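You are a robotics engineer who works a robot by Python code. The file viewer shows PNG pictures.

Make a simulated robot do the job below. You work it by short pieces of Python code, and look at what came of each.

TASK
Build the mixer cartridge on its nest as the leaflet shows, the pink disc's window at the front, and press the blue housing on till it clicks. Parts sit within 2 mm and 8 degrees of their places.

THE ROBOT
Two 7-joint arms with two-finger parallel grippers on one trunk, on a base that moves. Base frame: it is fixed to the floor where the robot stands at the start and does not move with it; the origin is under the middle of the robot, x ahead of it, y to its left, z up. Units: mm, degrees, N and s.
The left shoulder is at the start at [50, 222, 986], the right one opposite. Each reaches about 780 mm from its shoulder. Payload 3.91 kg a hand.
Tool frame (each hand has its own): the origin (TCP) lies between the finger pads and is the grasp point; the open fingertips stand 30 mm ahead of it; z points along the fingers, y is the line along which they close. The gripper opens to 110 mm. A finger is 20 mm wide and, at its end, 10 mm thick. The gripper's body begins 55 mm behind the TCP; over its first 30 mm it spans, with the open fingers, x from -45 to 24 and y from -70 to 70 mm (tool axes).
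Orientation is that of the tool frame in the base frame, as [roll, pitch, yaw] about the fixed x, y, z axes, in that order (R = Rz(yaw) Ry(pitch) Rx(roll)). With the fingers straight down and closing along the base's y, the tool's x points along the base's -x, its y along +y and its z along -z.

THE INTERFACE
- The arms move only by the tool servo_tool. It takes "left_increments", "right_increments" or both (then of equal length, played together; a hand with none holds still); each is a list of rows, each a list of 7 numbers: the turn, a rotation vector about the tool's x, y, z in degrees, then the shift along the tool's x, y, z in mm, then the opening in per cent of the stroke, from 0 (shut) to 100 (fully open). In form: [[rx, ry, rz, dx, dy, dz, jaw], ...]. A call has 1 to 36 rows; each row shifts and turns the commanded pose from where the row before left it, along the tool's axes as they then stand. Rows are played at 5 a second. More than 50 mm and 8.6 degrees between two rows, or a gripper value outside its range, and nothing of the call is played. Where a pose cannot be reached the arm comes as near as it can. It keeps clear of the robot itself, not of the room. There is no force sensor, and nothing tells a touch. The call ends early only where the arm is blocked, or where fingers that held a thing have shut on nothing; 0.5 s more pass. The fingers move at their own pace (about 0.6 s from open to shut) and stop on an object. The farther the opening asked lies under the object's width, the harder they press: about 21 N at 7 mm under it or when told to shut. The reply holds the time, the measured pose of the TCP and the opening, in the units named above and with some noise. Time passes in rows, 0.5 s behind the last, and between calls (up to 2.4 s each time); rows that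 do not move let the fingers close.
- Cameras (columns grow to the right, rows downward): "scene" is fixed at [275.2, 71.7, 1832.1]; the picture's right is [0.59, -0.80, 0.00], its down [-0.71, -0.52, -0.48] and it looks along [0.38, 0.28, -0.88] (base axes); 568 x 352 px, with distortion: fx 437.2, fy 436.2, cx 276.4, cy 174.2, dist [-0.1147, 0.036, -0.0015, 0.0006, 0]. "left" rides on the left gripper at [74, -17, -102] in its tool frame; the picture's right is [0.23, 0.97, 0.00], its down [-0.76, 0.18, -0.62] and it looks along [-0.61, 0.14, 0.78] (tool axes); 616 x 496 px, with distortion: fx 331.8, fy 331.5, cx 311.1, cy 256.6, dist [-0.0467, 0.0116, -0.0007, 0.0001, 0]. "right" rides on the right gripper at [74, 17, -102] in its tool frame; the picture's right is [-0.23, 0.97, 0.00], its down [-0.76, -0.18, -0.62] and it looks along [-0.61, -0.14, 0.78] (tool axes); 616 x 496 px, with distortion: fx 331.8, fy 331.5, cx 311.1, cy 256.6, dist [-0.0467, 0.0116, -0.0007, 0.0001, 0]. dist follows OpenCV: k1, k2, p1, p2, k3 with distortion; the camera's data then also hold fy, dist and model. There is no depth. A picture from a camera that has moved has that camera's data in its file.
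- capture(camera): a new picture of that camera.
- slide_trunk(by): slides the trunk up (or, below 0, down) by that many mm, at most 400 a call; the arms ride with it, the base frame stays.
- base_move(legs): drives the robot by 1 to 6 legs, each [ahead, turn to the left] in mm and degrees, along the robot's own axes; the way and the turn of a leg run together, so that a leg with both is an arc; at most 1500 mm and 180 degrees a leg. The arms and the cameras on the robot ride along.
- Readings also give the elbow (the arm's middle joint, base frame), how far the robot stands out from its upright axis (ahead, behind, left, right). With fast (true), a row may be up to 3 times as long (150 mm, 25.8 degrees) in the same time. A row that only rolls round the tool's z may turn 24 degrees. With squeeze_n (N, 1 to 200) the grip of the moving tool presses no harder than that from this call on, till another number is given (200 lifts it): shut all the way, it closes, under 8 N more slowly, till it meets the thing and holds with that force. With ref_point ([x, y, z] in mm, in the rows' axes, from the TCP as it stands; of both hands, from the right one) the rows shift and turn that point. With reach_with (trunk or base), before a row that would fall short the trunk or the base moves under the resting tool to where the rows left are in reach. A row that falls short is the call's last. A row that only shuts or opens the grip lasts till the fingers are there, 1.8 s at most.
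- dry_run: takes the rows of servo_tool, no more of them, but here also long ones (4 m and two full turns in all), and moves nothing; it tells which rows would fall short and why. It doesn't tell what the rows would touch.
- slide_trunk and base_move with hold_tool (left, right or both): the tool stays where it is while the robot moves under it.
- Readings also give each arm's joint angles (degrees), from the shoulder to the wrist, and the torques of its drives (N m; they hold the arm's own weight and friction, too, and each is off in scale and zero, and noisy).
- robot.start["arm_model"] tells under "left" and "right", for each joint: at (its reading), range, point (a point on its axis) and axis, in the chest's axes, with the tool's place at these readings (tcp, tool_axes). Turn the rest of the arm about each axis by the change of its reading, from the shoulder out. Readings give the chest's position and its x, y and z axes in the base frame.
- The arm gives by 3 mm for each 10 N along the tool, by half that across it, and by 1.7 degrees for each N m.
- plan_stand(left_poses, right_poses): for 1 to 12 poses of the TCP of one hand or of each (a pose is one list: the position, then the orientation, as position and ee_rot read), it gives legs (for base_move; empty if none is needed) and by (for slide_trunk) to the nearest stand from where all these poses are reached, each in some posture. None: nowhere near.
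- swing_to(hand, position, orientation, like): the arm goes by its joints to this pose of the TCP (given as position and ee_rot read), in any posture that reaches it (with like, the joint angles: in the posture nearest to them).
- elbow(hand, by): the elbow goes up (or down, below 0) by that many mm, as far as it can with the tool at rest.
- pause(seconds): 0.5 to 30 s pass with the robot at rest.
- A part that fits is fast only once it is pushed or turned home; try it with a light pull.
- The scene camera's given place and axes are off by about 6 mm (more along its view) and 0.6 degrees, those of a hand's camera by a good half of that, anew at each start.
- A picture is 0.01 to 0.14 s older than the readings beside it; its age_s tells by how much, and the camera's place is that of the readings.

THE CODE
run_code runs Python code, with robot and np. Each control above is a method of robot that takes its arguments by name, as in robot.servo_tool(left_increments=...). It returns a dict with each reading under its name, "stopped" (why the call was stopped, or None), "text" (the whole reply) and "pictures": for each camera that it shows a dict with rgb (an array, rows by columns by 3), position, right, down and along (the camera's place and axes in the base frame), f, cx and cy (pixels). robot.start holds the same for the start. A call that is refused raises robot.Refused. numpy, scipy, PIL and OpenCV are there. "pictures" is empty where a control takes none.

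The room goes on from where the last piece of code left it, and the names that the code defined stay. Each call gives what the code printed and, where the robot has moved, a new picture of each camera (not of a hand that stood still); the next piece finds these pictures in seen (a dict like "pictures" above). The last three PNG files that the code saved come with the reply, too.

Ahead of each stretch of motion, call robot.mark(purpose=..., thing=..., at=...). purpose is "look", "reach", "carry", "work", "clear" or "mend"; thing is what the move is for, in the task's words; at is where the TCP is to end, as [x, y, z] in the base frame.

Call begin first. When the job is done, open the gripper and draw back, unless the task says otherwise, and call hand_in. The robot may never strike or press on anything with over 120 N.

Request:
begin()

```text
The code runs in /workdir/runs/start0.
time_s: 0.0
left_position: [295.3, 276.0, 1113.7]
left_ee_rot: [-179.9, 0.0, -179.9]
left_grip_width: 109.9
left_joint angles: [-3.3, 132.8, 42.5, 100.6, -37.7, 108.6, -141.8]
left_joint torques: [5.3, 5.45, 3.57, -3.7, 0.02, 0.07, -0.01]
left_elbow: [77.6, 431.1, 1198.1]
right_position: [397.2, -66.9, 1141.8]
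right_ee_rot: [179.9, 0.0, -180.0]
right_grip_width: 110.1
right_joint angles: [136.3, 14.6, -92.6, 65.5, -50.6, 115.2, -120.9]
right_joint torques: [14.48, 1.4, 3.76, -1.62, 0.03, -0.04, 0.16]
right_elbow: [249.5, -278.0, 1197.0]
trunk travel left (down, up): [-228.0, 254.0]
robot x, y, heading: [-1.0, 1.1, -0.2]
stands out: [444.0, 293.0, 506.0, 342.0]
chest position: [-0.6, 0.5, 986.0]
chest axes: [[1.0, 0.0, 0.0], [0.0, 1.0, 0.0], [0.0, 0.0, 1.0]]
at 0 s; pictures: scene, right, left
```

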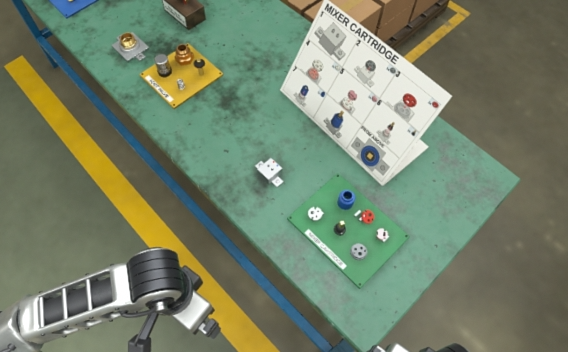

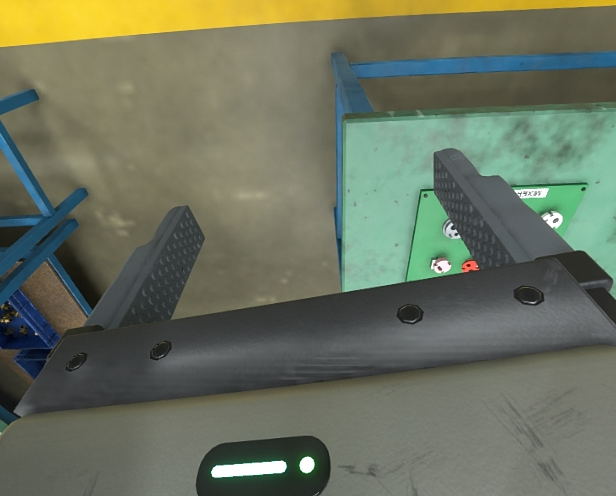

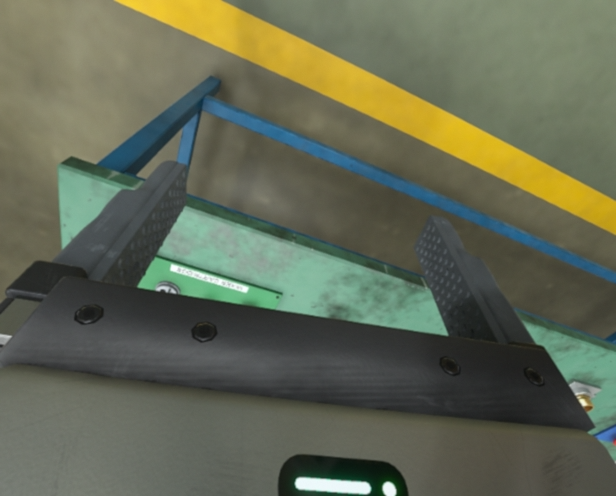

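```python
from PIL import Image
import cv2, json
print(robot.start.keys())
print(robot.start['arm_model'])
r=robot.capture(camera='scene')
print(r.keys()); p=r['pictures']['scene']; print({k:v for k,v in p.items() if k!='rgb'})
ims=[robot.capture(camera='scene')['pictures']['scene']['rgb'].astype(float) for i in range(12)]
avg=np.mean(ims,0)
def crop(im,x0,y0,x1,y1,s,name):
    c=np.clip(im[y0:y1,x0:x1],0,255).astype(np.uint8)
    Image.fromarray(cv2.resize(c,None,fx=s,fy=s,interpolation=cv2.INTER_CUBIC)).save(name)
crop(avg,270,0,460,190,6,'a.png')
crop(avg,240,140,420,300,6,'b.png')
```

```text
dict_keys(['stopped', 'text', 'time_s', 'left_position', 'left_ee_rot', 'left_grip_width', 'left_joint angles', 'left_joint torques', 'left_elbow', 'right_position', 'right_ee_rot', 'right_grip_width', 'right_joint angles', 'right_joint torques', 'right_elbow', 'trunk travel left (down, up)', 'robot x, y, heading', 'stands out', 'chest position', 'chest axes', 'pictures', 'arm_model'])
{'left': {'at': [-3.32, 132.8, 42.49, 100.64, -37.69, 108.6, -141.77], 'range': [[-66.0, 170.0], [-23.0, 147.0], [-147.0, 147.0], [2.0, 144.0], [-164.0, 164.0], [-115.0, 115.0], [-172.0, 172.0]], 'point': [[50.0, 157.8, 0.0], [50.0, 222.2, 0.0], [53.5, 287.8, 60.6], [77.0, 431.4, 210.9], [149.2, 390.1, 255.3], [295.0, 275.3, 317.8], [295.0, 275.3, 262.8]], 'axis': [[0.0, -1.0, 0.0], [0.9983, 0.0, -0.058], [-0.0394, -0.7338, -0.6782], [0.643, 0.501, -0.5793], [-0.7445, 0.5864, -0.3191], [0.6188, 0.7856, 0.0001], [-0.0001, 0.0, 1.0]], 'slides': [False, False, False, False, False, False, False], 'tcp': [295.1, 275.3, 127.8], 'tool_axes': [[-1.0, -0.0001, -0.0001], [-0.0001, 1.0, 0.0], [0.0001, 0.0, -1.0]]}, 'right': {'at': [136.25, 14.55, -92.61, 65.52, -50.58, 115.16, -120.9], 'range': [[-66.0, 170.0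], [-23.0, 147.0], [-147.0, 147.0], [2.0, 144.0], [-164.0, 164.0], [-115.0, 115.0], [-172.0, 172.0]], 'point': [[50.0, -157.8, 0.0], [50.0, -222.2, 0.0], [109.8, -244.7, 62.4], [253.3, -277.7, 211.1], [306.6, -218.8, 261.8], [397.8, -66.8, 345.3], [397.8, -66.8, 290.3]], 'axis': [[0.0, -1.0, 0.0], [0.7224, 0.0, -0.6915], [0.6693, -0.2513, 0.6992], [-0.7138, 0.044, 0.699], [0.4652, 0.7759, 0.4261], [-0.8577, 0.5141, 0.0002], [0.0004, 0.001, -1.0]], 'slides': [False, False, False, False, False, False, False], 'tcp': [397.8, -66.6, 155.3], 'tool_axes': [[-1.0, 0.0007, -0.0004], [0.0007, 1.0, 0.001], [0.0004, 0.001, -1.0]]}}
dict_keys(['stopped', 'text', 'taken', 'pictures'])
{'position': array([ 275.2,   71.7, 1832.1]), 'right': array([ 0.5946, -0.804 ,  0.    ]), 'down': array([-0.7069, -0.5227, -0.4766]), 'along': array([ 0.3832,  0.2834, -0.8791]), 'f': 437.2, 'cx': 276.4, 'cy': 174.2, 'fy': 436.2, 'dist': array([-0.1147,  0.036 , -0.0015,  0.0006,  0.    ]), 'model': 'radial', 'age_s': 0.023}
at 0 s; pictures: a.png, b.png
```

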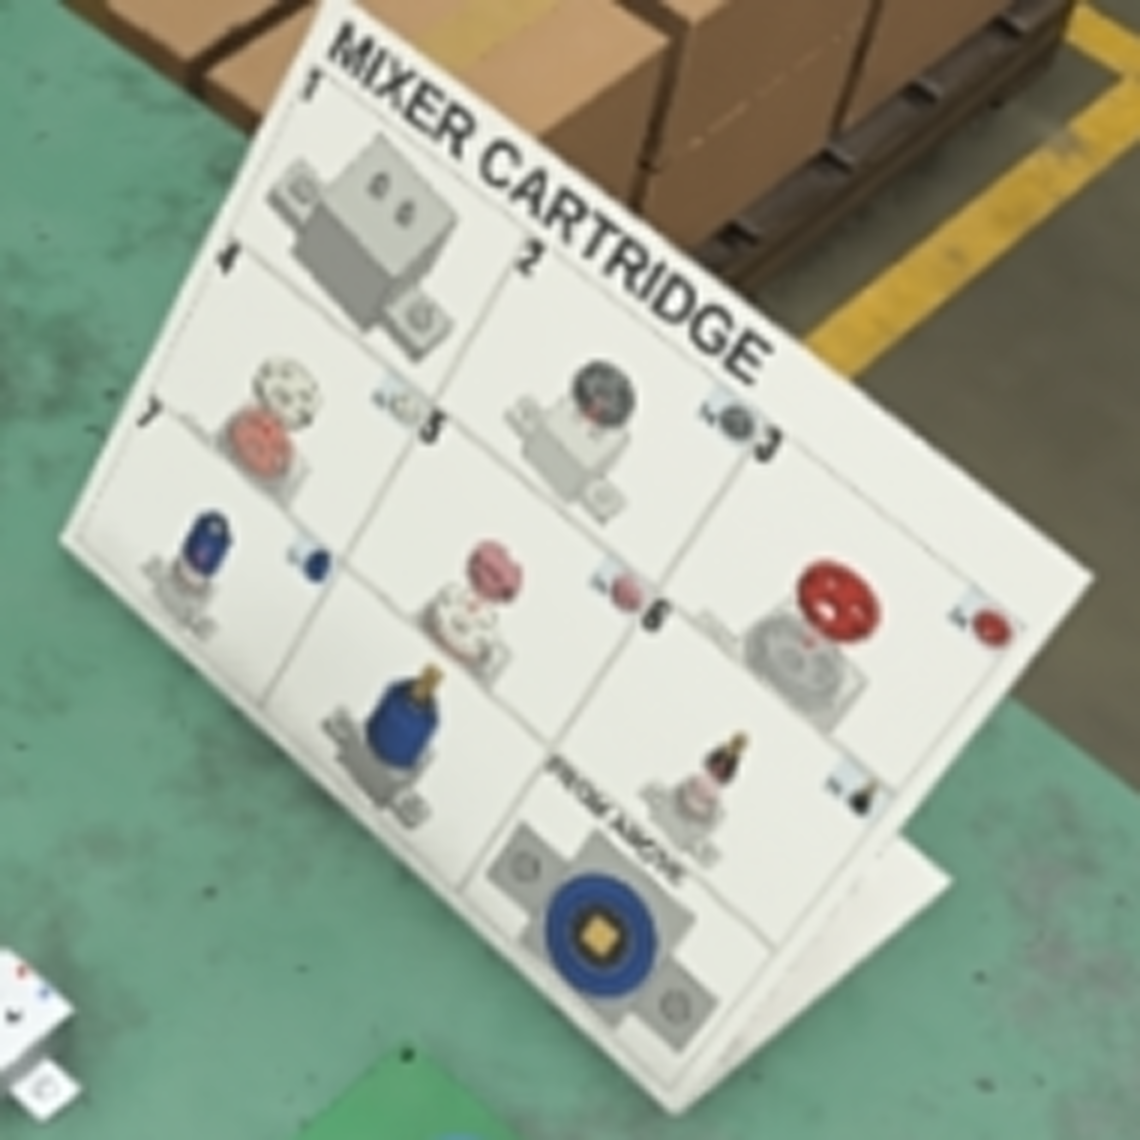

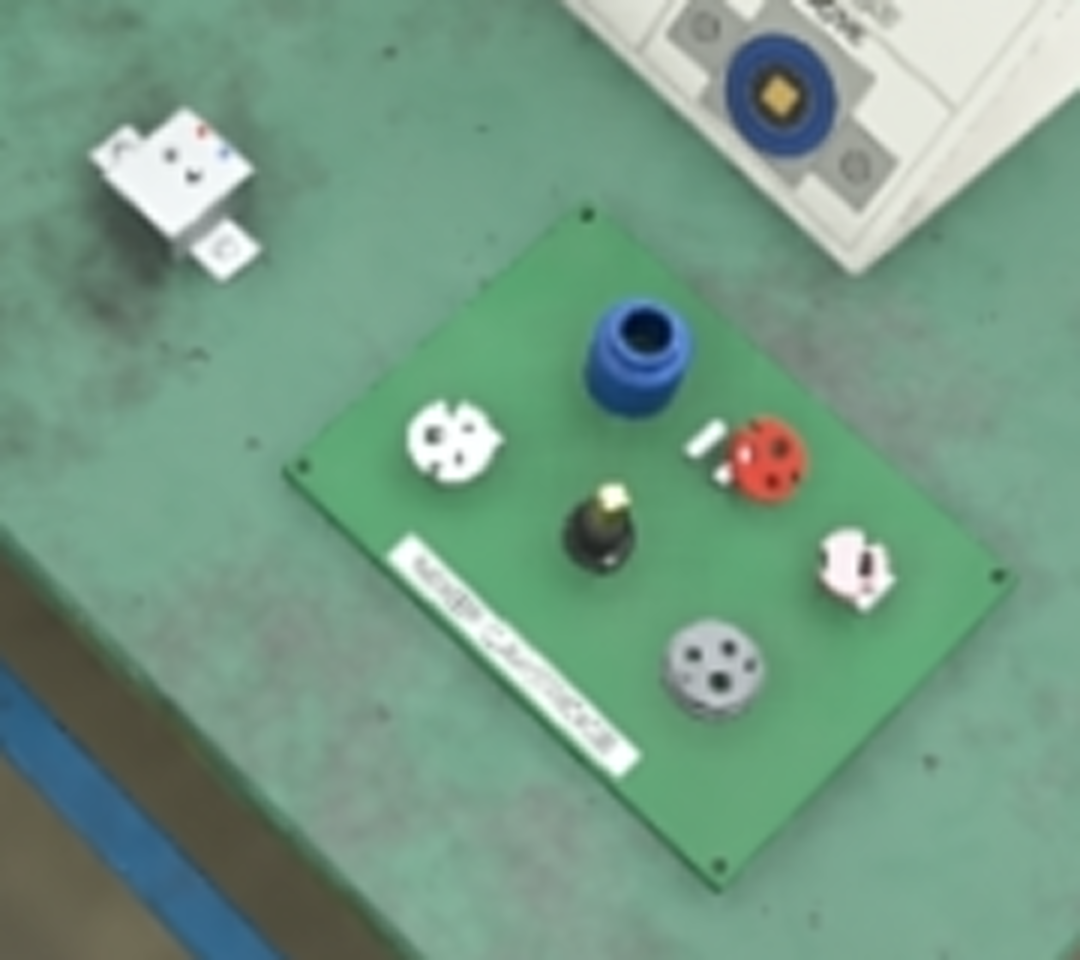

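```python
from scipy.spatial.transform import Rotation as Rot
from scipy.optimize import least_squares
def K(p): return np.array([[p['f'],0,p['cx']],[0,p.get('fy',p['f']),p['cy']],[0,0,1.]])
def Rc(p):
    M=np.array([p['right'],p['down'],p['along']],float); u,s,v=np.linalg.svd(M); return u@v
def ray(p,uv):
    uv=np.array(uv,float).reshape(-1,1,2)
    n=cv2.undistortPointsIter(uv,K(p),np.array(p['dist'],float),None,None,(cv2.TERM_CRITERIA_COUNT,40,0)).reshape(-1,2)
    d=np.c_[n,np.ones(len(n))]@Rc(p); return d/np.linalg.norm(d,axis=1)[:,None]
def proj(p,X):
    X=np.array(X,float).reshape(-1,3); c=(X-np.array(p['position']))@Rc(p).T
    x=c[:,0]/c[:,2];y=c[:,1]/c[:,2];k1,k2,p1,p2,k3=p['dist'];r2=x*x+y*y;k=1+k1*r2+k2*r2**2+k3*r2**3
    xd=x*k+2*p1*x*y+p2*(r2+2*x*x); yd=y*k+p1*(r2+2*y*y)+2*p2*x*y
    return np.c_[p['f']*xd+p['cx'],p.get('fy',p['f'])*yd+p['cy']]
def onz(p,uv,z):
    d=ray(p,uv);o=np.array(p['position']);return o+d*((z-o[2])/d[:,2])[:,None]
def tri(obs):
    A=np.zeros((3,3));b=np.zeros(3)
    for p,uv in obs:
        d=ray(p,uv)[0];M=np.eye(3)-np.outer(d,d);A+=M;b+=M@np.array(p['position'])
    X=np.linalg.solve(A,b)
    return X,[np.round(proj(p,X)[0]-uv,1) for p,uv in obs]
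def cap(c,n=8):
    ps=[robot.capture(camera=c)['pictures'][c] for i in range(n)]
    p=dict(ps[-1]); p['rgb']=np.mean([q['rgb'].astype(float) for q in ps],0)
    for k in ['position','right','down','along']: p[k]=np.mean([q[k] for q in ps],0)
    return p
def cropg(im,x0,y0,x1,y1,s,name,step=10):
    c=np.clip(im[y0:y1,x0:x1],0,255).astype(np.uint8)
    c=cv2.resize(c,None,fx=s,fy=s,interpolation=cv2.INTER_CUBIC)
    for x in range((x0//step+1)*step,x1,step):
        X=int((x-x0+.5)*s); cv2.line(c,(X,0),(X,8),(255,255,0),1); cv2.putText(c,str(x),(X-12,20),0,0.38,(255,255,0),1)
    for y in range((y0//step+1)*step,y1,step):
        Y=int((y-y0+.5)*s); cv2.line(c,(0,Y),(8,Y),(255,255,0),1); cv2.putText(c,str(y),(10,Y+4),0,0.38,(255,255,0),1)
    Image.fromarray(c).save(name)
S0=cap('scene',16);R0=cap('right');L0=cap('left')
cropg(R0['rgb'],330,90,616,300,4,'a.png',20)
cropg(L0['rgb'],40,140,320,330,4,'b.png',20)
print(R0['position'],L0['position'])
```

```text
[ 324.4  -48.7 1242.2] [ 221.   258.4 1216. ]
at 0 s; pictures: a.png, b.png
```

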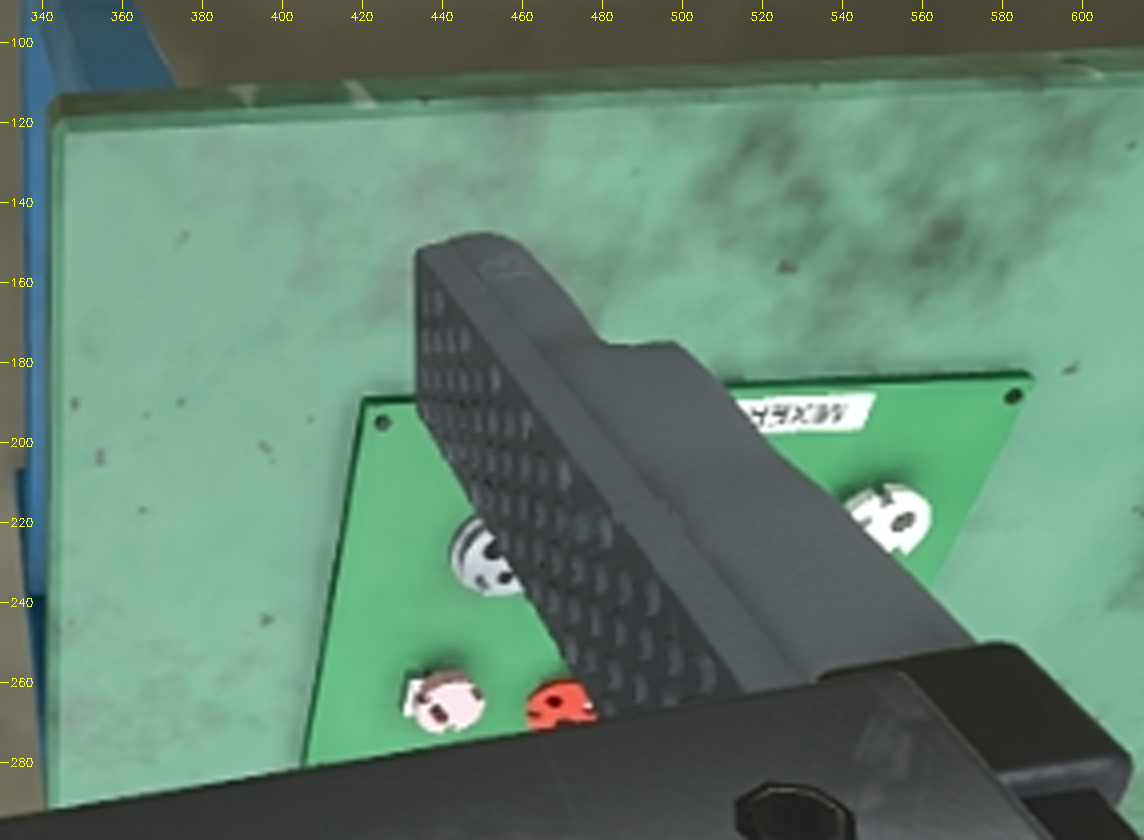

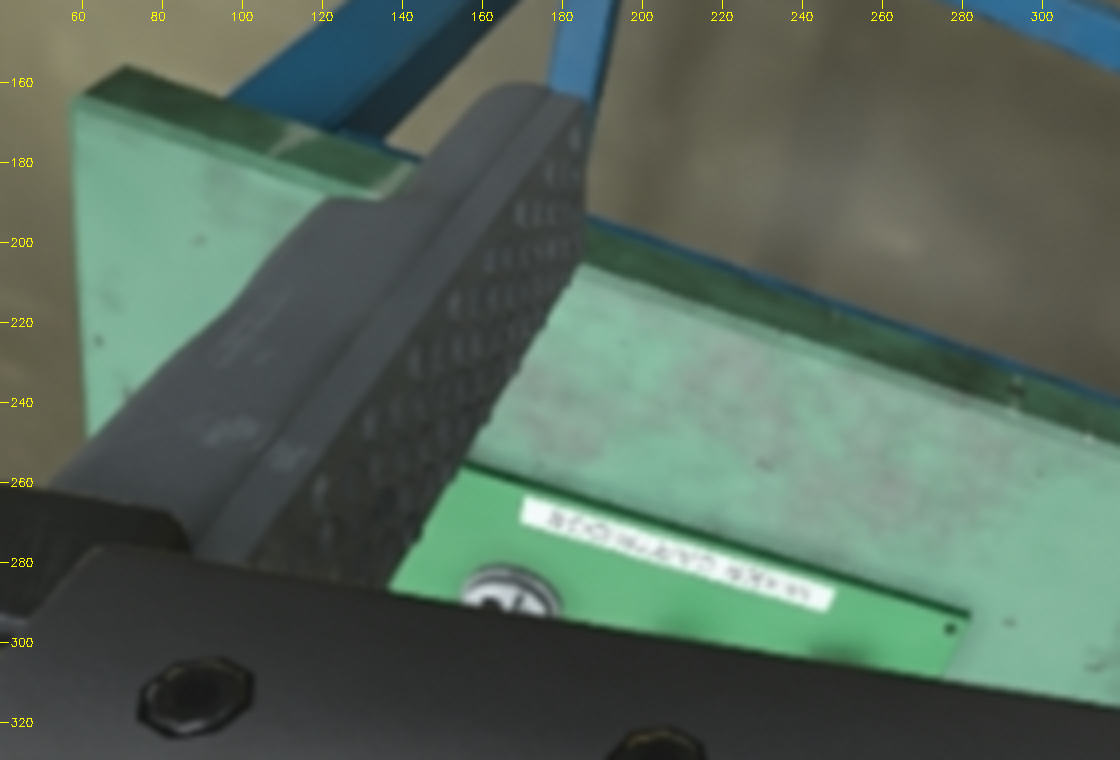

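```python
def sb(x,y): return (240+x/6-.5,140+y/6-.5)
def sa(x,y): return (270+x/6-.5,y/6-.5)
print(tri([(S0,sb(303,466)),(R0,(582.9,188.6)),(L0,(277,296.7))]))
print(tri([(R0,(582.9,188.6)),(L0,(277,296.7))]))
print(tri([(S0,sb(720,866)),(R0,(425,195.2))]))
print(tri([(S0,sb(866,566)),(R0,(439.2,267.6))]))
print(tri([(S0,sb(433,435)),(R0,(555.3,220))]))
print(tri([(L0,(58.5,167)),(R0,(345,122.5))]))
print(tri([(L0,(292,295)),(R0,(597.5,181.8)),(S0,sb(253,442))]))
```

```text
(array([640.14347837, 298.15194608, 803.30957496]), [array([0.2, 1.8]), array([0.4, 4. ]), array([ 1.9, -1.1])])
(array([632.04997298, 293.40703451, 809.96583079]), [array([1.4, 2. ]), array([-0.3, -2. ])])
(array([609.60187084,  68.47062216, 775.00253188]), [array([-0.7,  0.1]), array([-0.7,  0.9])])
(array([749.58131913,  85.56514817, 795.54016088]), [array([-0.4, -0. ]), array([-0.5,  0.4])])
(array([687.46005945, 267.11772106, 800.48862857]), [array([-1. ,  0.3]), array([-1.1,  1.4])])
(array([466.30781015, -33.89075001, 799.65034292]), [array([-1.4, -3.4]), array([1.8, 3.1])])
(array([639.53249173, 324.37956709, 793.9775897 ]), [array([ 1.9, -1. ]), array([0.1, 4.1]), array([-0. ,  1.8])])
at 0 s; pictures: none, as the robot has not moved
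```

```python
np.set_printoptions(precision=1,suppress=True)
for n,uv,z in [('nest',sb(182,165),825),('earL',sb(122,148),795),('earR',sb(226,248),795),('white',sb(452,441),800),('blue',sb(645,330),835),('red',sb(766,460),800),('pink',sb(853,565),800),('grey',sb(714,665),800),('stem',sb(600,540),800),
 ('t1',sb(303,466),790),('t2',sb(720,866),790),('t3',sb(998,575),790),('t4',sb(587,213),790),('leafBL',sa(62,540),785),('leafBR',sa(675,1112),785),('leafback',sa(950,880),785),('corner',(519,179),785),('edge',(60,50),785),('edge',(320,318),785),('other',(128,42),800),('ytray',(178,74),790)]:
    print(n,onz(S0,uv,z)[0])
def ortho(p,x0,x1,y0,y1,z,s,name=None,step=None):
    # picture: up = +x, left = +y
    xs=np.arange(x1,x0,-1/s);ys=np.arange(y1,y0,-1/s)
    X,Y=np.meshgrid(xs,ys,indexing='ij')
    uv=proj(p,np.c_[X.ravel(),Y.ravel(),np.full(X.size,z)]).reshape(X.shape+(2,)).astype(np.float32)
    im=np.clip(cv2.remap(p['rgb'].astype(np.float32),uv[...,0],uv[...,1],cv2.INTER_CUBIC),0,255).astype(np.uint8)
    if step:
        for x in np.arange(np.ceil(x0/step)*step,x1,step):
            v=int(round((x1-x)*s));cv2.line(im,(0,v),(10,v),(255,255,0),1);cv2.putText(im,'%d'%x,(12,v+4),0,.4,(255,255,0),1)
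        for y in np.arange(np.ceil(y0/step)*step,y1,step):
            u=int(round((y1-y)*s));cv2.line(im,(u,0),(u,10),(255,255,0),1);cv2.putText(im,'%d'%y,(u-12,22),0,.4,(255,255,0),1)
    if name: Image.fromarray(im).save(name)
    return im
ortho(S0,300,1300,-200,1000,787,0.9,'a.png',100);
```

```text
nest [721.3 423.2 825. ]
earL [725.5 461.  795. ]
earR [712.2 392.3 795. ]
white [692.4 257.6 800. ]
blue [769.1 214.1 835. ]
red [764.7 144.  800. ]
pink [745.3  89.3 800. ]
grey [673.1 113.8 800. ]
stem [691.8 181.8 800. ]
t1 [648.7 304.4 790. ]
t2 [606.1  67.3 790. ]
t3 [782.5  36.7 790. ]
t4 [825.7 273.2 790. ]
leafBL [975.2 576.3 785. ]
leafBR [875.  159.9 785. ]
leafback [1062.6  115.1  785. ]
corner [1122.5 -146.2  785. ]
edge [ 680.9 1276.9  785. ]
edge [483.6  99.1 785. ]
other [ 833.3 1094.2  800. ]
ytray [833.8 868.9 790. ]
at 0 s; pictures: a.png
```

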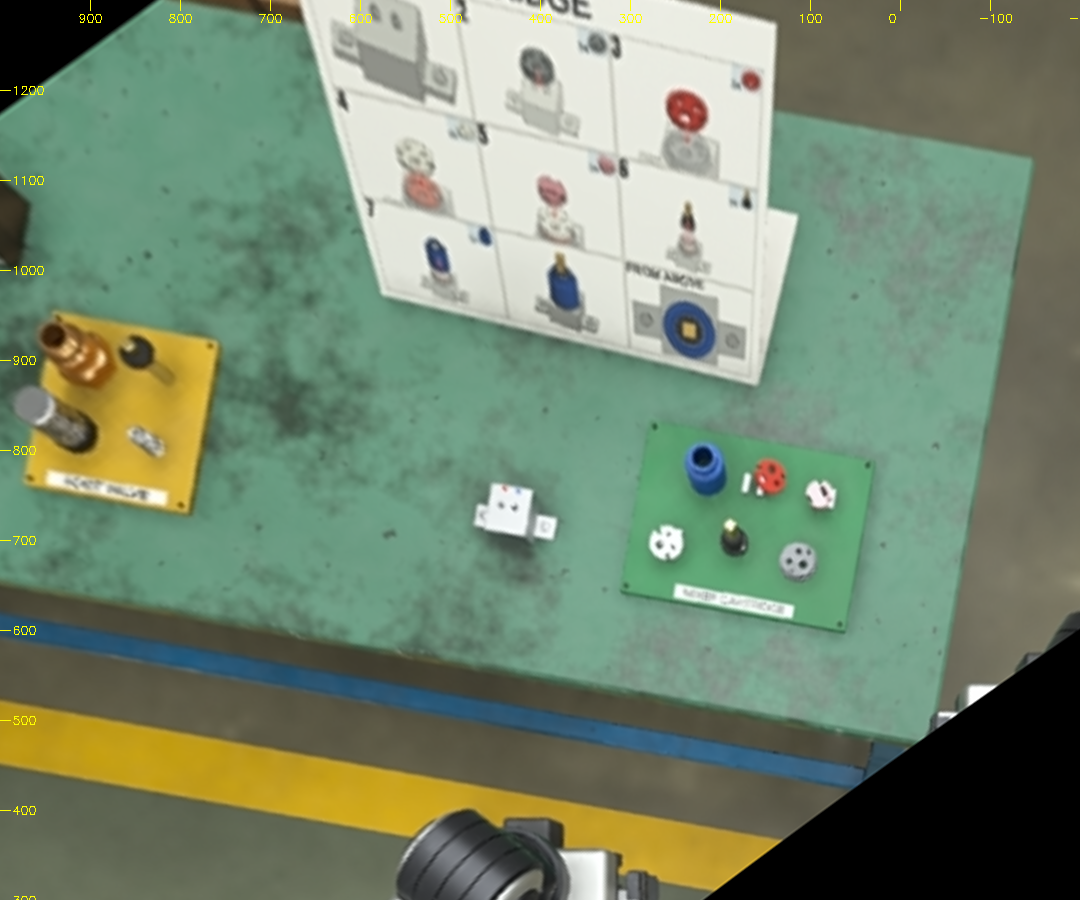

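```python
S0=cap('scene',40)
# leaflet plane from its corners
BL=onz(S0,sa(62,540),787)[0];BR=onz(S0,sa(675,1112),787)[0]
ex=(BR-BL)/np.linalg.norm(BR-BL)
d=ray(S0,sa(1093,577))[0];o=S0['position'];t=((BR-o)@ex)/(d@ex);TR=o+t*d
print(BL,BR,TR,np.linalg.norm(BR-BL),np.linalg.norm(TR-BR))
def plane_view(p,O,e1,e2,w,h,s,name):
    a,b=np.meshgrid(np.arange(0,w,1/s),np.arange(h,0,-1/s))
    uv=proj(p,O+a.reshape(-1,1)*e1+b.reshape(-1,1)*e2).reshape(a.shape+(2,)).astype(np.float32)
    im=np.clip(cv2.remap(p['rgb'].astype(np.float32),uv[...,0],uv[...,1],cv2.INTER_LANCZOS4),0,255).astype(np.uint8)
    Image.fromarray(im).save(name);return im
ey=(TR-BR)/np.linalg.norm(TR-BR)
plane_view(S0,BL,ex,ey,430,np.linalg.norm(TR-BR),2.6,'a.png')
for h in ['left','right']:
    poses=[[721,423,870,180,0,170],[745,89,830,180,0,170],[769,214,930,180,0,170],[673,114,830,180,0,170],[721,423,990,180,0,170]]
    print(h,robot.plan_stand(**{h+'_poses':poses})['text'])
```

```text
[973.8 575.4 787. ] [873.9 159.8 787. ] [1031.   122.  1040.9] 427.4394518687381 300.9426688516544
left legs: [[0.0, 26.6], [167.7, 0.0], [0.0, -56.6]]
by: 100.0
right legs: [[0.0, 59.0], [437.3, 0.0], [0.0, -44.0]]
by: 100.0
at 0 s; pictures: scene, a.png
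```

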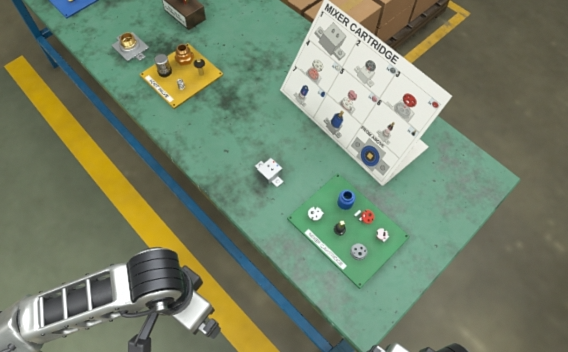

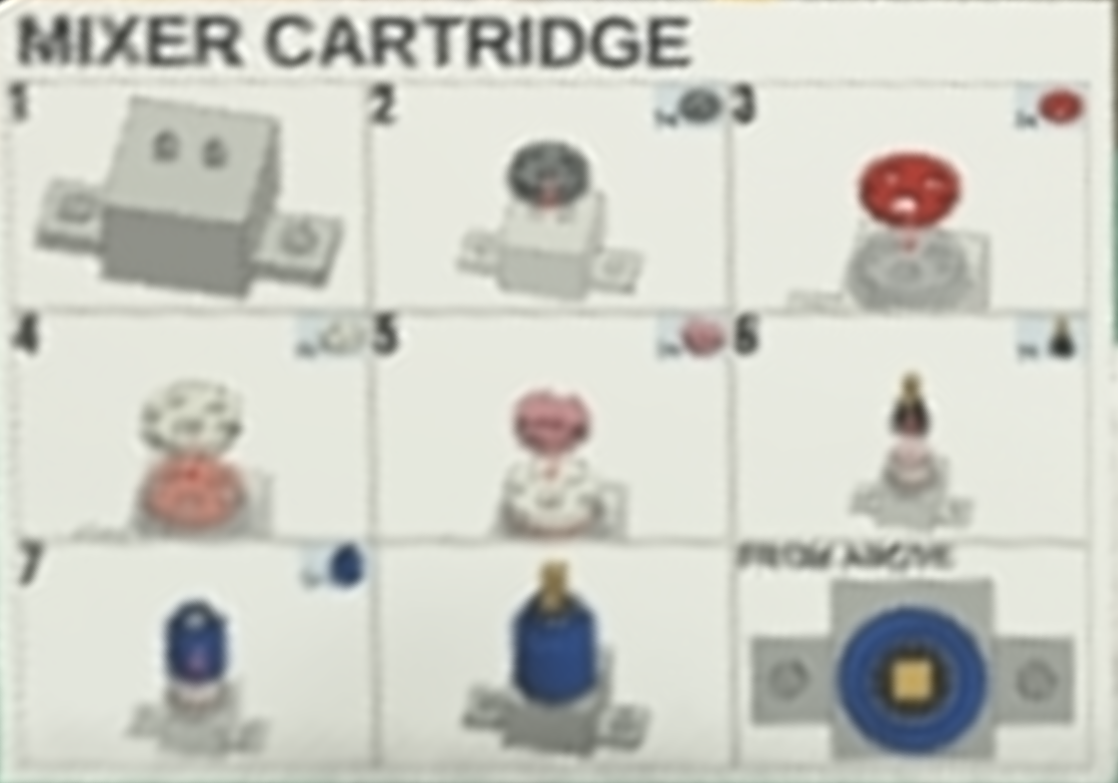

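```python
th=np.radians(-9.9);U=np.array([np.cos(th),np.sin(th),0]);V=np.array([-np.sin(th),np.cos(th),0])
def uvz(X): X=np.array(X);return np.stack([X@U,X@V,X[...,2]],-1)
X,e=tri([(L0,(213,79)),(R0,(338,54))]);print('foot',X,uvz(X),e)
X,e=tri([(L0,(205,102)),(R0,(353,71))]);print('rail',X,uvz(X),e)
for z in [0,150,300]:
    print(z,'L',onz(L0,[(0,0),(150,0),(300,0),(450,0),(615,0)],z)[:,:2].tolist())
    print(z,'rail',uvz(onz(L0,[(400,185)],z)),uvz(onz(R0,[(500,64)],z)),uvz(onz(S0,[(200,212)],z)))
print(robot.start['text'])
```

```text
foot [485.4   2.6  61.7] [477.7  86.   61.7] [array([-0.4, -1.7]), array([0.9, 1.5])]
rail [507.4  25.9 247. ] [495.4 112.7 247. ] [array([-0.3, -1.1]), array([0.5, 1. ])]
0 L [[423.4703487483855, -645.8049724128193], [328.5979405673138, -204.79908058417527], [232.4397704622087, 228.23295071727597], [128.80352858209153, 658.8079554037226], [8.361123560992723, 1139.7492879815718]]
0 rail [[588.  857.4   0. ]] [[535.4 627.3   0. ]] [[554.8 935.3   0. ]]
150 L [[398.4945655968576, -534.266530092159], [315.32516829338533, -147.66103610421942], [231.02861456637703, 231.95421502024357], [140.17644857607695, 609.4155266943818], [34.59124812172553, 1031.030214628582]]
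150 rail [[536.8 787.8 150. ]] [[510.3 552.5 150. ]] [[530.6 868.4 150. ]]
300 L [[373.51878244532986, -422.7280877714987], [302.0523960194568, -90.52299162426362], [229.61745867054537, 235.6754793232112], [151.54936857006237, 560.023097985041], [60.82137268245833, 922.311141275592]]
300 rail [[485.7 718.1 300. ]] [[485.3 477.7 300. ]] [[506.4 801.5 300. ]]
time_s: 0.0
left_position: [295.3, 276.0, 1113.7]
left_ee_rot: [-179.9, 0.0, -179.9]
left_grip_width: 109.9
left_joint angles: [-3.3, 132.8, 42.5, 100.6, -37.7, 108.6, -141.8]
left_joint torques: [5.3, 5.45, 3.57, -3.7, 0.02, 0.07, -0.01]
left_elbow: [77.6, 431.1, 1198.1]
right_position: [397.2, -66.9, 1141.8]
right_ee_rot: [179.9, 0.0, -180.0]
right_grip_width: 110.1
right_joint angles: [136.3, 14.6, -92.6, 65.5, -50.6, 115.2, -120.9]
right_joint torques: [14.48, 1.4, 3.76, -1.62, 0.03, -0.04, 0.16]
right_elbow: [249.5, -278.0, 1197.0]
trunk travel left (down, up): [-228.0, 254.0]
robot x, y, heading: [-1.0, 1.1, -0.2]
stands out: [444.0, 293.0, 506.0, 342.0]
chest position: [-0.6, 0.5, 986.0]
chest axes: [[1.0, 0.0, 0.0], [0.0, 1.0, 0.0], [0.0, 0.0, 1.0]]
at 0 s; pictures: none, as the robot has not moved
```

```python
AM=robot.start['arm_model']
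def fk(h,q):
    m=AM[h];R=np.eye(3);t=np.zeros(3);pts=[]
    for i in range(7):
        p=np.array(m['point'][i]);a=np.array(m['axis'][i]);a=a/np.linalg.norm(a)
        pts.append(R@p+t)
        Ri=Rot.from_rotvec(a*np.radians(q[i]-m['at'][i])).as_matrix()
        t=t+R@(p-Ri@p);R=R@Ri
    return R@np.array(m['tcp'])+t,R@np.array(m['tool_axes']).T,np.array(pts)
def E(rpy): return Rot.from_euler('xyz',rpy,degrees=True).as_matrix()
def ik(h,P,Rm,chest,head,q0,w=0.02):
    Rb=E([0,0,head]);Pl=Rb.T@(np.array(P)-chest);Rl=Rb.T@Rm;rg=np.array(AM[h]['range'])
    q0=np.clip(q0,rg[:,0]+1,rg[:,1]-1)
    def f(q):
        p,R,_=fk(h,q);return np.r_[p-Pl,np.degrees(Rot.from_matrix(Rl.T@R).as_rotvec())*3,w*(q-q0)]
    s=least_squares(f,q0,bounds=(rg[:,0],rg[:,1]));return s.x,np.linalg.norm(s.fun[:6]),Rb@fk(h,s.x)[2][3]+chest
tg={'grey':[673,114,825],'nest':[721,423,865],'nesthi':[721,423,960],'red':[765,144,825],'white':[692,258,825],'pink':[745,89,825],'blue':[769,214,840]}
for (u,v,hd,z) in [(130,540,-10,986),(130,480,10,986),(130,480,10,1086),(120,430,20,1086)]:
    c=u*U+v*V+[0,0,z];print('stand',c,hd)
    q=np.array(AM['right']['at'])
    for n,P in tg.items():
        q,e,el=ik('right',P,E([180,0,170]),c,hd,q);print('  ',n,q,round(e,1),el)
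```

```text
stand [220.9 509.6 986. ] -10
   grey [ 108.1   48.3 -112.9   80.3  -76.6   83.2 -151.2] 0.0 [ 395.6   39.9 1044.5]
   nest [ 107.8    5.1 -105.6   65.6  -68.1   85.2 -122.9] 0.0 [ 511.5  225.1 1071.8]
   nesthi [ 115.4    2.4 -101.2   56.4  -63.4   96.1 -127.2] 0.0 [ 499.6  242.  1110.6]
   red [ 100.9   26.7 -110.    47.7  -72.7   85.6 -161.4] 0.0 [ 477.8  119.9 1031. ]
   white [ 106.9   32.2 -110.3   84.   -74.4   80.8 -132. ] 0.0 [ 455.4   97.7 1055.7]
   pink [ 101.4   33.5 -110.3   49.1  -73.7   85.9 -166.7] 0.0 [ 456.8   91.5 1030.2]
   blue [ 102.7   21.6 -108.9   52.2  -72.    86.4 -152. ] 0.0 [ 489.4  143.1 1042.1]
stand [210.6 450.5 986. ] 10
   grey [ 116.4   77.9 -114.9  102.9  -84.6   89.8 -136.3] 0.0 [ 422.5  -29.4 1014.1]
   nest [ 109.1   26.2 -105.6   82.9  -72.1   85.5 -106.3] 0.0 [ 576.4  173.6 1071.3]
   nesthi [ 117.    23.6 -101.3   75.1  -66.2   96.4 -109.7] 0.0 [ 563.8  184.1 1110. ]
   red [ 108.2   59.  -111.8   79.   -79.7   85.9 -142.1] 0.0 [ 501.7   26.9 1031.8]
   white [ 110.4   56.3 -110.9  103.2  -79.9   83.9 -115.7] 0.0 [ 508.8   36.5 1042.3]
   pink [ 110.2   67.  -112.6   80.6  -81.7   87.5 -148.1] 0.0 [ 470.6   -0.1 1024.8]
   blue [ 108.5   51.1 -110.2   80.3  -77.7   86.5 -133.2] 0.0 [ 526.9   57.4 1043.4]
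stand [ 210.6  450.5 1086. ] 10
   grey [ 106.2   75.9 -122.6  101.5  -89.5   72.7 -135.7] 0.0 [ 434.6  -24.6 1100.4]
   nest [ 100.5   25.5 -111.6   84.2  -78.4   74.3 -104.7] 0.0 [ 587.   178.3 1129.2]
   nesthi [ 109.3   26.  -106.9   83.1  -71.7   84.4 -106.4] 0.0 [ 576.3  174.1 1171.9]
   red [  98.1   57.3 -116.6   77.5  -81.1   71.8 -142.3] 0.0 [ 512.8   33.6 1102. ]
   white [ 100.2   54.4 -117.   101.8  -87.8   70.5 -114.3] 0.0 [ 522.3   44.7 1110.3]
   pink [  98.8   65.4 -116.6   79.1  -82.6   72.6 -148.3] 0.0 [ 481.7    5.4 1098.7]
   blue [  98.7   50.2 -114.6   79.9  -81.    73.5 -132.8] 0.0 [ 536.5   62.1 1108.8]
stand [ 192.1  403.  1086. ] 20
   grey [ 107.5   86.7 -121.9  107.7  -93.5   75.9 -128.8] 0.0 [ 449.9  -54.8 1086.2]
   nest [  99.5   32.1 -110.2   85.   -80.4   75.8  -99.8] 0.0 [ 607.7  166.1 1122.5]
   nesthi [ 108.5   32.5 -105.9   83.9  -73.9   86.2 -101.3] 0.0 [ 598.8  161.8 1163.8]
   red [  99.1   68.  -115.9   84.5  -84.7   73.  -135. ] 0.0 [ 527.5    2.2 1097.6]
   white [  99.6   62.2 -115.8  105.5  -90.2   72.2 -107.7] 0.0 [ 547.    24.4 1103.2]
   pink [ 100.1   76.9 -115.9   86.9  -86.8   74.2 -141. ] 0.0 [ 492.8  -28.2 1092.4]
   blue [  99.1   59.7 -113.7   85.4  -84.    74.7 -126. ] 0.0 [ 555.    35.  1104.2]
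at 0 s; pictures: none, as the robot has not moved
```

```python
def endp(legs,x=-1,y=1.1,h=-0.2):
    for a,t in legs:
        for i in range(50):
            h+=t/100;x+=a/50*np.cos(np.radians(h));y+=a/50*np.sin(np.radians(h));h+=t/100
    return np.array([x,y,h])
mk=lambda s:[[80,s[0]],[s[1],0],[80,10.2-s[0]]]
s=least_squares(lambda s:endp(mk(s))[:2]-[205,445],[70,350]).x
legs=np.round(mk(s),1).tolist();print(legs)
robot.mark(purpose='reach',thing='mixer cartridge parts on the bench',at=[608,448,1142])
r=robot.base_move(legs=legs);print(r['text'])
```

```text
[[80.0, 75.5], [359.1, 0.0], [80.0, -65.3]]
time_s: 8.6
left_position: [426.4, 780.2, 1113.8]
left_ee_rot: [180.0, 0.0, -168.5]
left_grip_width: 109.9
left_joint angles: [-3.4, 132.8, 42.5, 100.6, -37.7, 108.6, -141.8]
left_joint torques: [5.76, 5.13, 3.42, -3.67, -0.02, 0.05, 0.03]
left_elbow: [179.4, 891.9, 1196.4]
right_position: [594.6, 466.0, 1141.0]
right_ee_rot: [179.9, 0.0, -168.6]
right_grip_width: 110.1
right_joint angles: [136.2, 14.6, -92.5, 65.5, -50.7, 115.2, -120.9]
right_joint torques: [14.24, 0.76, 3.85, -1.55, 0.0, 0.0, 0.18]
right_elbow: [493.5, 231.2, 1195.0]
trunk travel left (down, up): [-228.0, 254.0]
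robot x, y, heading: [191.5, 451.6, 11.2]
stands out: [445.0, 293.0, 506.0, 342.0]
chest position: [191.5, 452.3, 985.3]
chest axes: [[0.9801, 0.1984, -0.0001], [-0.1984, 0.9801, 0.0], [0.0001, 0.0, 1.0]]
at 9 s; pictures: scene, right, left
```

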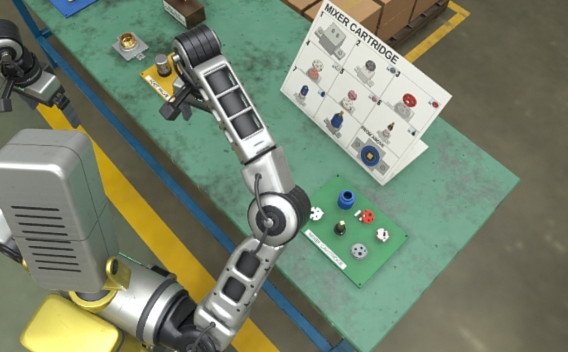

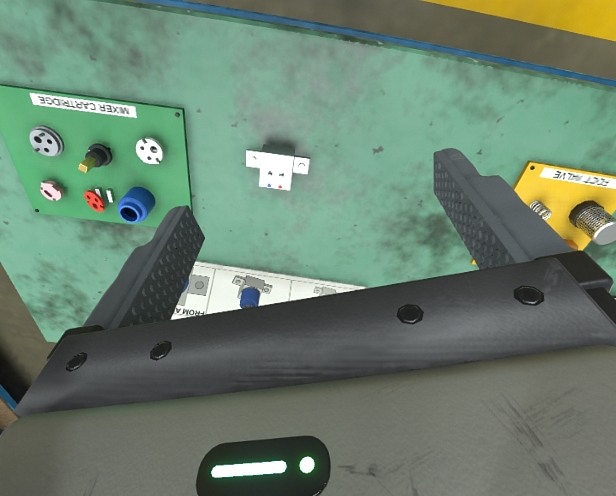

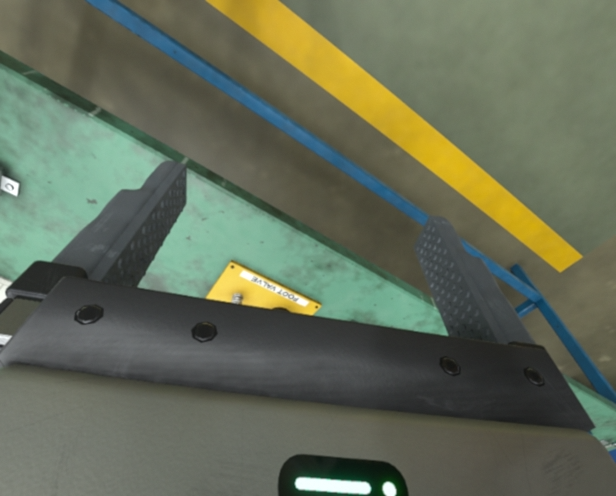

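```python
np.set_printoptions(precision=2,suppress=True)
last=r
def relcam(r,h='right'):
    p=r['pictures'][h];R=E(r[h+'_ee_rot']);return R.T@(np.array(p['position'])-r[h+'_position']),Rc(p)@R
print(r['pictures'].keys())
with np.printoptions(precision=4):
  print(relcam(robot.start))
  if 'right' in r['pictures']: print(relcam(r))
  for i in range(5):
    c=robot.capture(camera='right');p=c['pictures']['right'];print(p['position'],p['along'],p['right'])
print(c['text'])
R1=cap('right',12)
cropg(R1['rgb'],0,80,200,240,6,'a.png',10)
cropg(R1['rgb'],230,120,330,210,10,'b.png',10)
```

```text
dict_keys([])
(array([  72.8   ,   18.3752, -100.3681]), array([[-0.2292,  0.9734,  0.001 ],
       [-0.7604, -0.1784, -0.6245],
       [-0.6077, -0.1439,  0.781 ]]))
[ 519.8  469.3 1242.6] [ 0.6234 -0.0177 -0.7817] [0.0301 0.9995 0.0015]
[ 519.8  469.3 1242.6] [ 0.6234 -0.0177 -0.7817] [0.0301 0.9995 0.0015]
[ 519.8  469.3 1242.6] [ 0.6234 -0.0177 -0.7817] [0.0301 0.9995 0.0015]
[ 519.8  469.3 1242.6] [ 0.6234 -0.0177 -0.7817] [0.0301 0.9995 0.0015]
[ 519.8  469.3 1242.6] [ 0.6234 -0.0177 -0.7817] [0.0301 0.9995 0.0015]
taken
at 9 s; pictures: a.png, b.png
```

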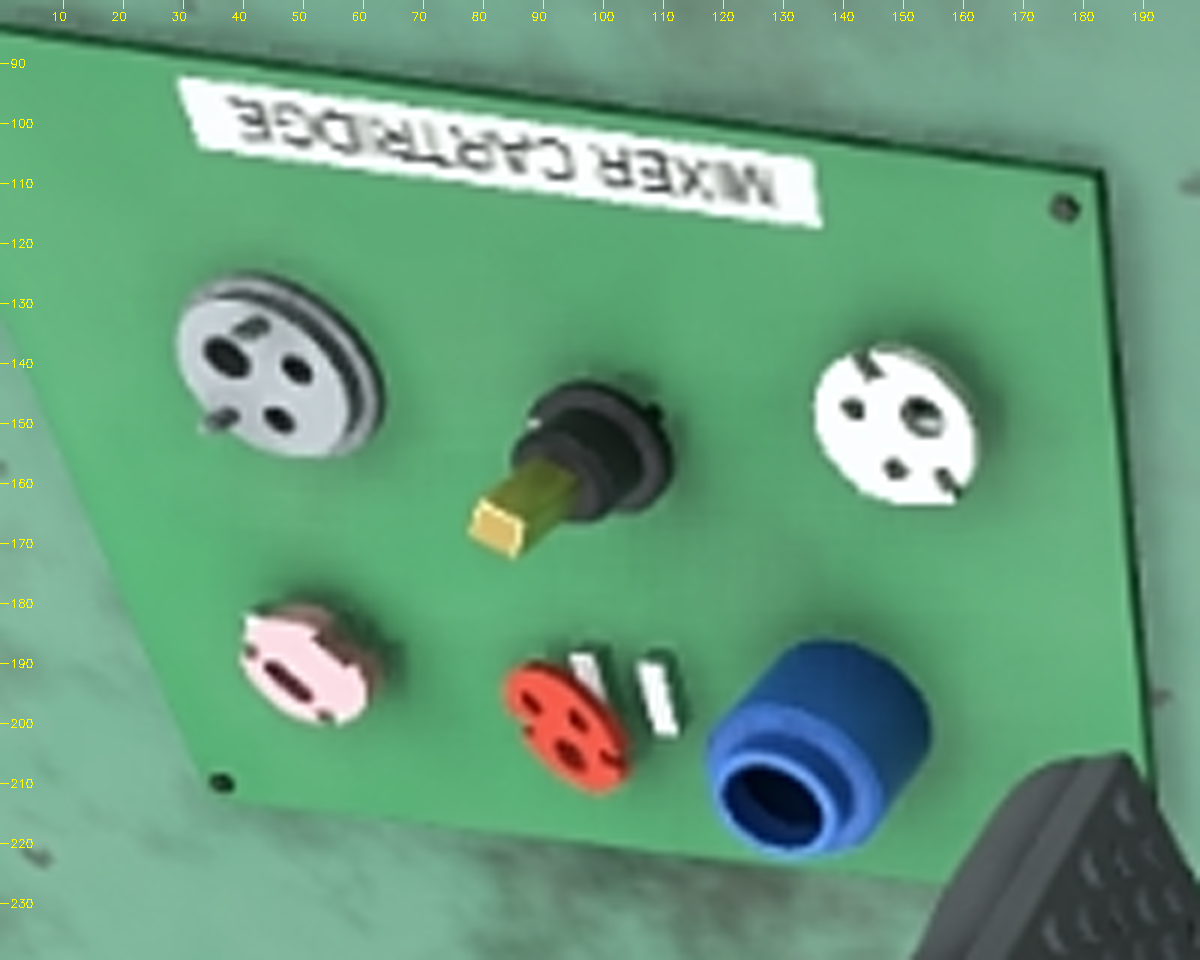

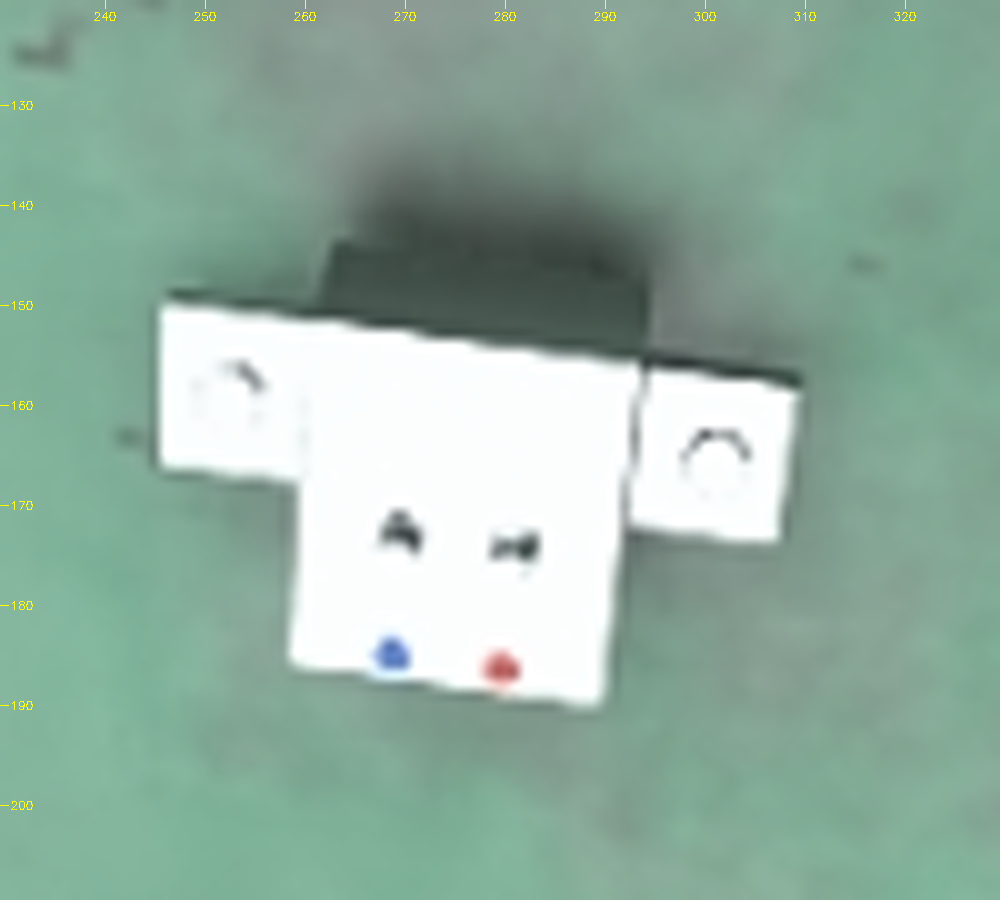

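```python
from scipy.spatial.transform import Slerp
CMD={h:[np.array(last[h+'_position'],float),E(last[h+'_ee_rot']),100.] for h in ['left','right']}
def mkrows(h,wps,v=35,w=7,blend=25,ease=True):
    """wps: list of (P,R,jaw_mm or None). returns rows and the final pose"""
    P0,R0_,j0=CMD[h];Ps=[P0];Rs=[R0_];Js=[j0]
    for P,R,j in wps:
        Ps.append(np.array(P,float));Rs.append(Rs[-1] if R is None else R);Js.append(Js[-1] if j is None else j/1.1)
    T=[0]
    for i in range(1,len(Ps)):
        T.append(T[-1]+max(np.linalg.norm(Ps[i]-Ps[i-1])/v,np.degrees(Rot.from_matrix(Rs[i-1].T@Rs[i]).magnitude())/w,1e-3))
    T=np.array(T);tot=T[-1]
    if ease and tot>1.5:
        n=int(np.ceil(tot+1.0));sp=np.ones(n);sp[0]=sp[-1]=.5
    else: n=int(np.ceil(tot));sp=np.ones(n)
    ts=np.minimum(np.cumsum(sp)/sp.sum()*tot,tot)
    sl=Slerp(T,Rot.from_matrix(Rs));Ps=np.array(Ps)
    rows=[];P,R=P0,R0_
    for t in ts:
        Pn=np.array([np.interp(t,T,Ps[:,k]) for k in range(3)]);Rn=sl(t).as_matrix()
        rows.append([float(x) for x in np.r_[np.degrees(Rot.from_matrix(R.T@Rn).as_rotvec()),R.T@(Pn-P),np.clip(np.interp(t,T,Js),0,100)]]);P,R=Pn,Rn
    return rows,[P,R,Js[-1]]
LOG=[]
def report(r,h='right'):
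    d=np.array(r[h+'_position'])-CMD[h][0];a=np.degrees(Rot.from_matrix(E(r[h+'_ee_rot'])@CMD[h][1].T).as_rotvec())
    print('t',r['time_s'],'stopped',r['stopped'],'pos',r[h+'_position'],'rot',r[h+'_ee_rot'],'w',r[h+'_grip_width'],'\n  meas-cmd',d,a,'\n  q',r[h+'_joint angles'],'tq',r[h+'_joint torques'],'chest',r['chest position'])
def go(wps,h='right',v=35,w=7,dry=False,hold=0,**kw):
    global last
    rows,fin=mkrows(h,wps,v,w)
    rows+= [[0,0,0,0,0,0,rows[-1][6]]]*hold
    if dry: print(len(rows),robot.dry_run(**{h+'_increments':rows})['text']);return
    r=robot.servo_tool(**{h+'_increments':rows},**kw);CMD[h]=fin;last=r;LOG.append((h,[np.copy(x) for x in fin],r));report(r,h)
    if r['stopped']: print(r['text'])
    return r
def Ry(yaw,pitch=0): return E([0,0,yaw-180])@E([0,-pitch,0])@E([180,0,180])
VIEWS={}
def view(name,h='right',n=12):
    p=cap(h,n);p['cmd']=[np.copy(x) for x in CMD[h]];p['meas']=(np.array(last[h+'_position']),E(last[h+'_ee_rot']),last[h+'_grip_width']);p['read']={k:v for k,v in last.items() if k!='pictures'};VIEWS[name]=p;return p
R1=view('R1')
CP,CR=np.array([72.8,18.2,-101]),relcam(robot.start)[1]
def vcam(P,R):
    p=dict(R1);p['position']=np.array(P)+R@CP;M=CR@R.T;p['right'],p['down'],p['along']=M;return p
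Pl,Rl=[835,300,1035],Ry(177,32)
pc=vcam(Pl,Rl);H=np.linalg.norm(TR-BR)
for n,(a,b) in {'2':(548,172),'3':(908,190),'4':(190,420),'5':(552,420),'6':(910,410),'7':(195,640),'8':(555,640)}.items():
    X=BL+ex*a/2.6+ey*(H-b/2.6);print(n,proj(pc,X),np.linalg.norm(X-pc['position']))
go([(Pl,Rl,None)],dry=True)
```

```text
2 [[395.82 262.1 ]] 340.7691732986597
3 [[256.34 272.03]] 329.4105909501417
4 [[529.51 149.57]] 391.405584937878
5 [[388.54 164.02]] 329.33742918363555
6 [[242.39 184.5 ]] 319.8403836348845
7 [[529.03  54.53]] 401.25073162508943
8 [[380.99  67.1 ]] 341.9651315811681
10 every row is in reach
at 9 s; pictures: scene
```

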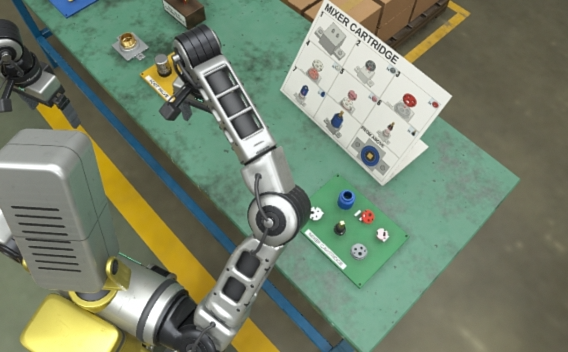

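```python
Pl,Rl=[868,305,1020],Ry(177,38)
pc=vcam(Pl,Rl)
for n,(a,b) in {'2':(548,172),'3':(908,190),'4':(190,420),'5':(552,420),'6':(910,410),'7':(195,640),'8':(555,640),'9':(912,680)}.items():
    X=BL+ex*a/2.6+ey*(H-b/2.6);print(n,proj(pc,X),np.linalg.norm(X-pc['position']))
robot.mark(purpose='look',thing='leaflet',at=Pl)
go([(Pl,Rl,None)])
R2=view('R2',n=24)
im=R2['rgb'][::-1,::-1]
crop(im,20,190,460,496,3,'a.png')
```

```text
2 [[389.33 247.59]] 305.797099468611
3 [[234.12 261.43]] 298.40446938473485
4 [[543.23 118.01]] 354.51151380903286
5 [[381.95 136.33]] 290.2197741146112
6 [[213.2  162.66]] 285.266876157897
7 [[550.05   1.28]] 363.393559030587
8 [[373.63  17.58]] 302.0910931949646
9 [[183.12  14.74]] 302.5199245637877
t 11.3 stopped None pos [869.0, 302.8, 1020.3] rot [-179.9, 38.0, 177.0] w 110.1 
  meas-cmd [ 1.  -2.2  0.3] [-0.08  0.   -0.06] 
  q [124.7, 34.5, -114.8, 68.5, -89.8, 70.1, -132.8] tq [18.11, -3.04, 5.04, -1.24, -0.44, -0.55, 0.14] chest [191.5, 452.4, 985.3]
at 11 s; pictures: scene, right, a.png
```

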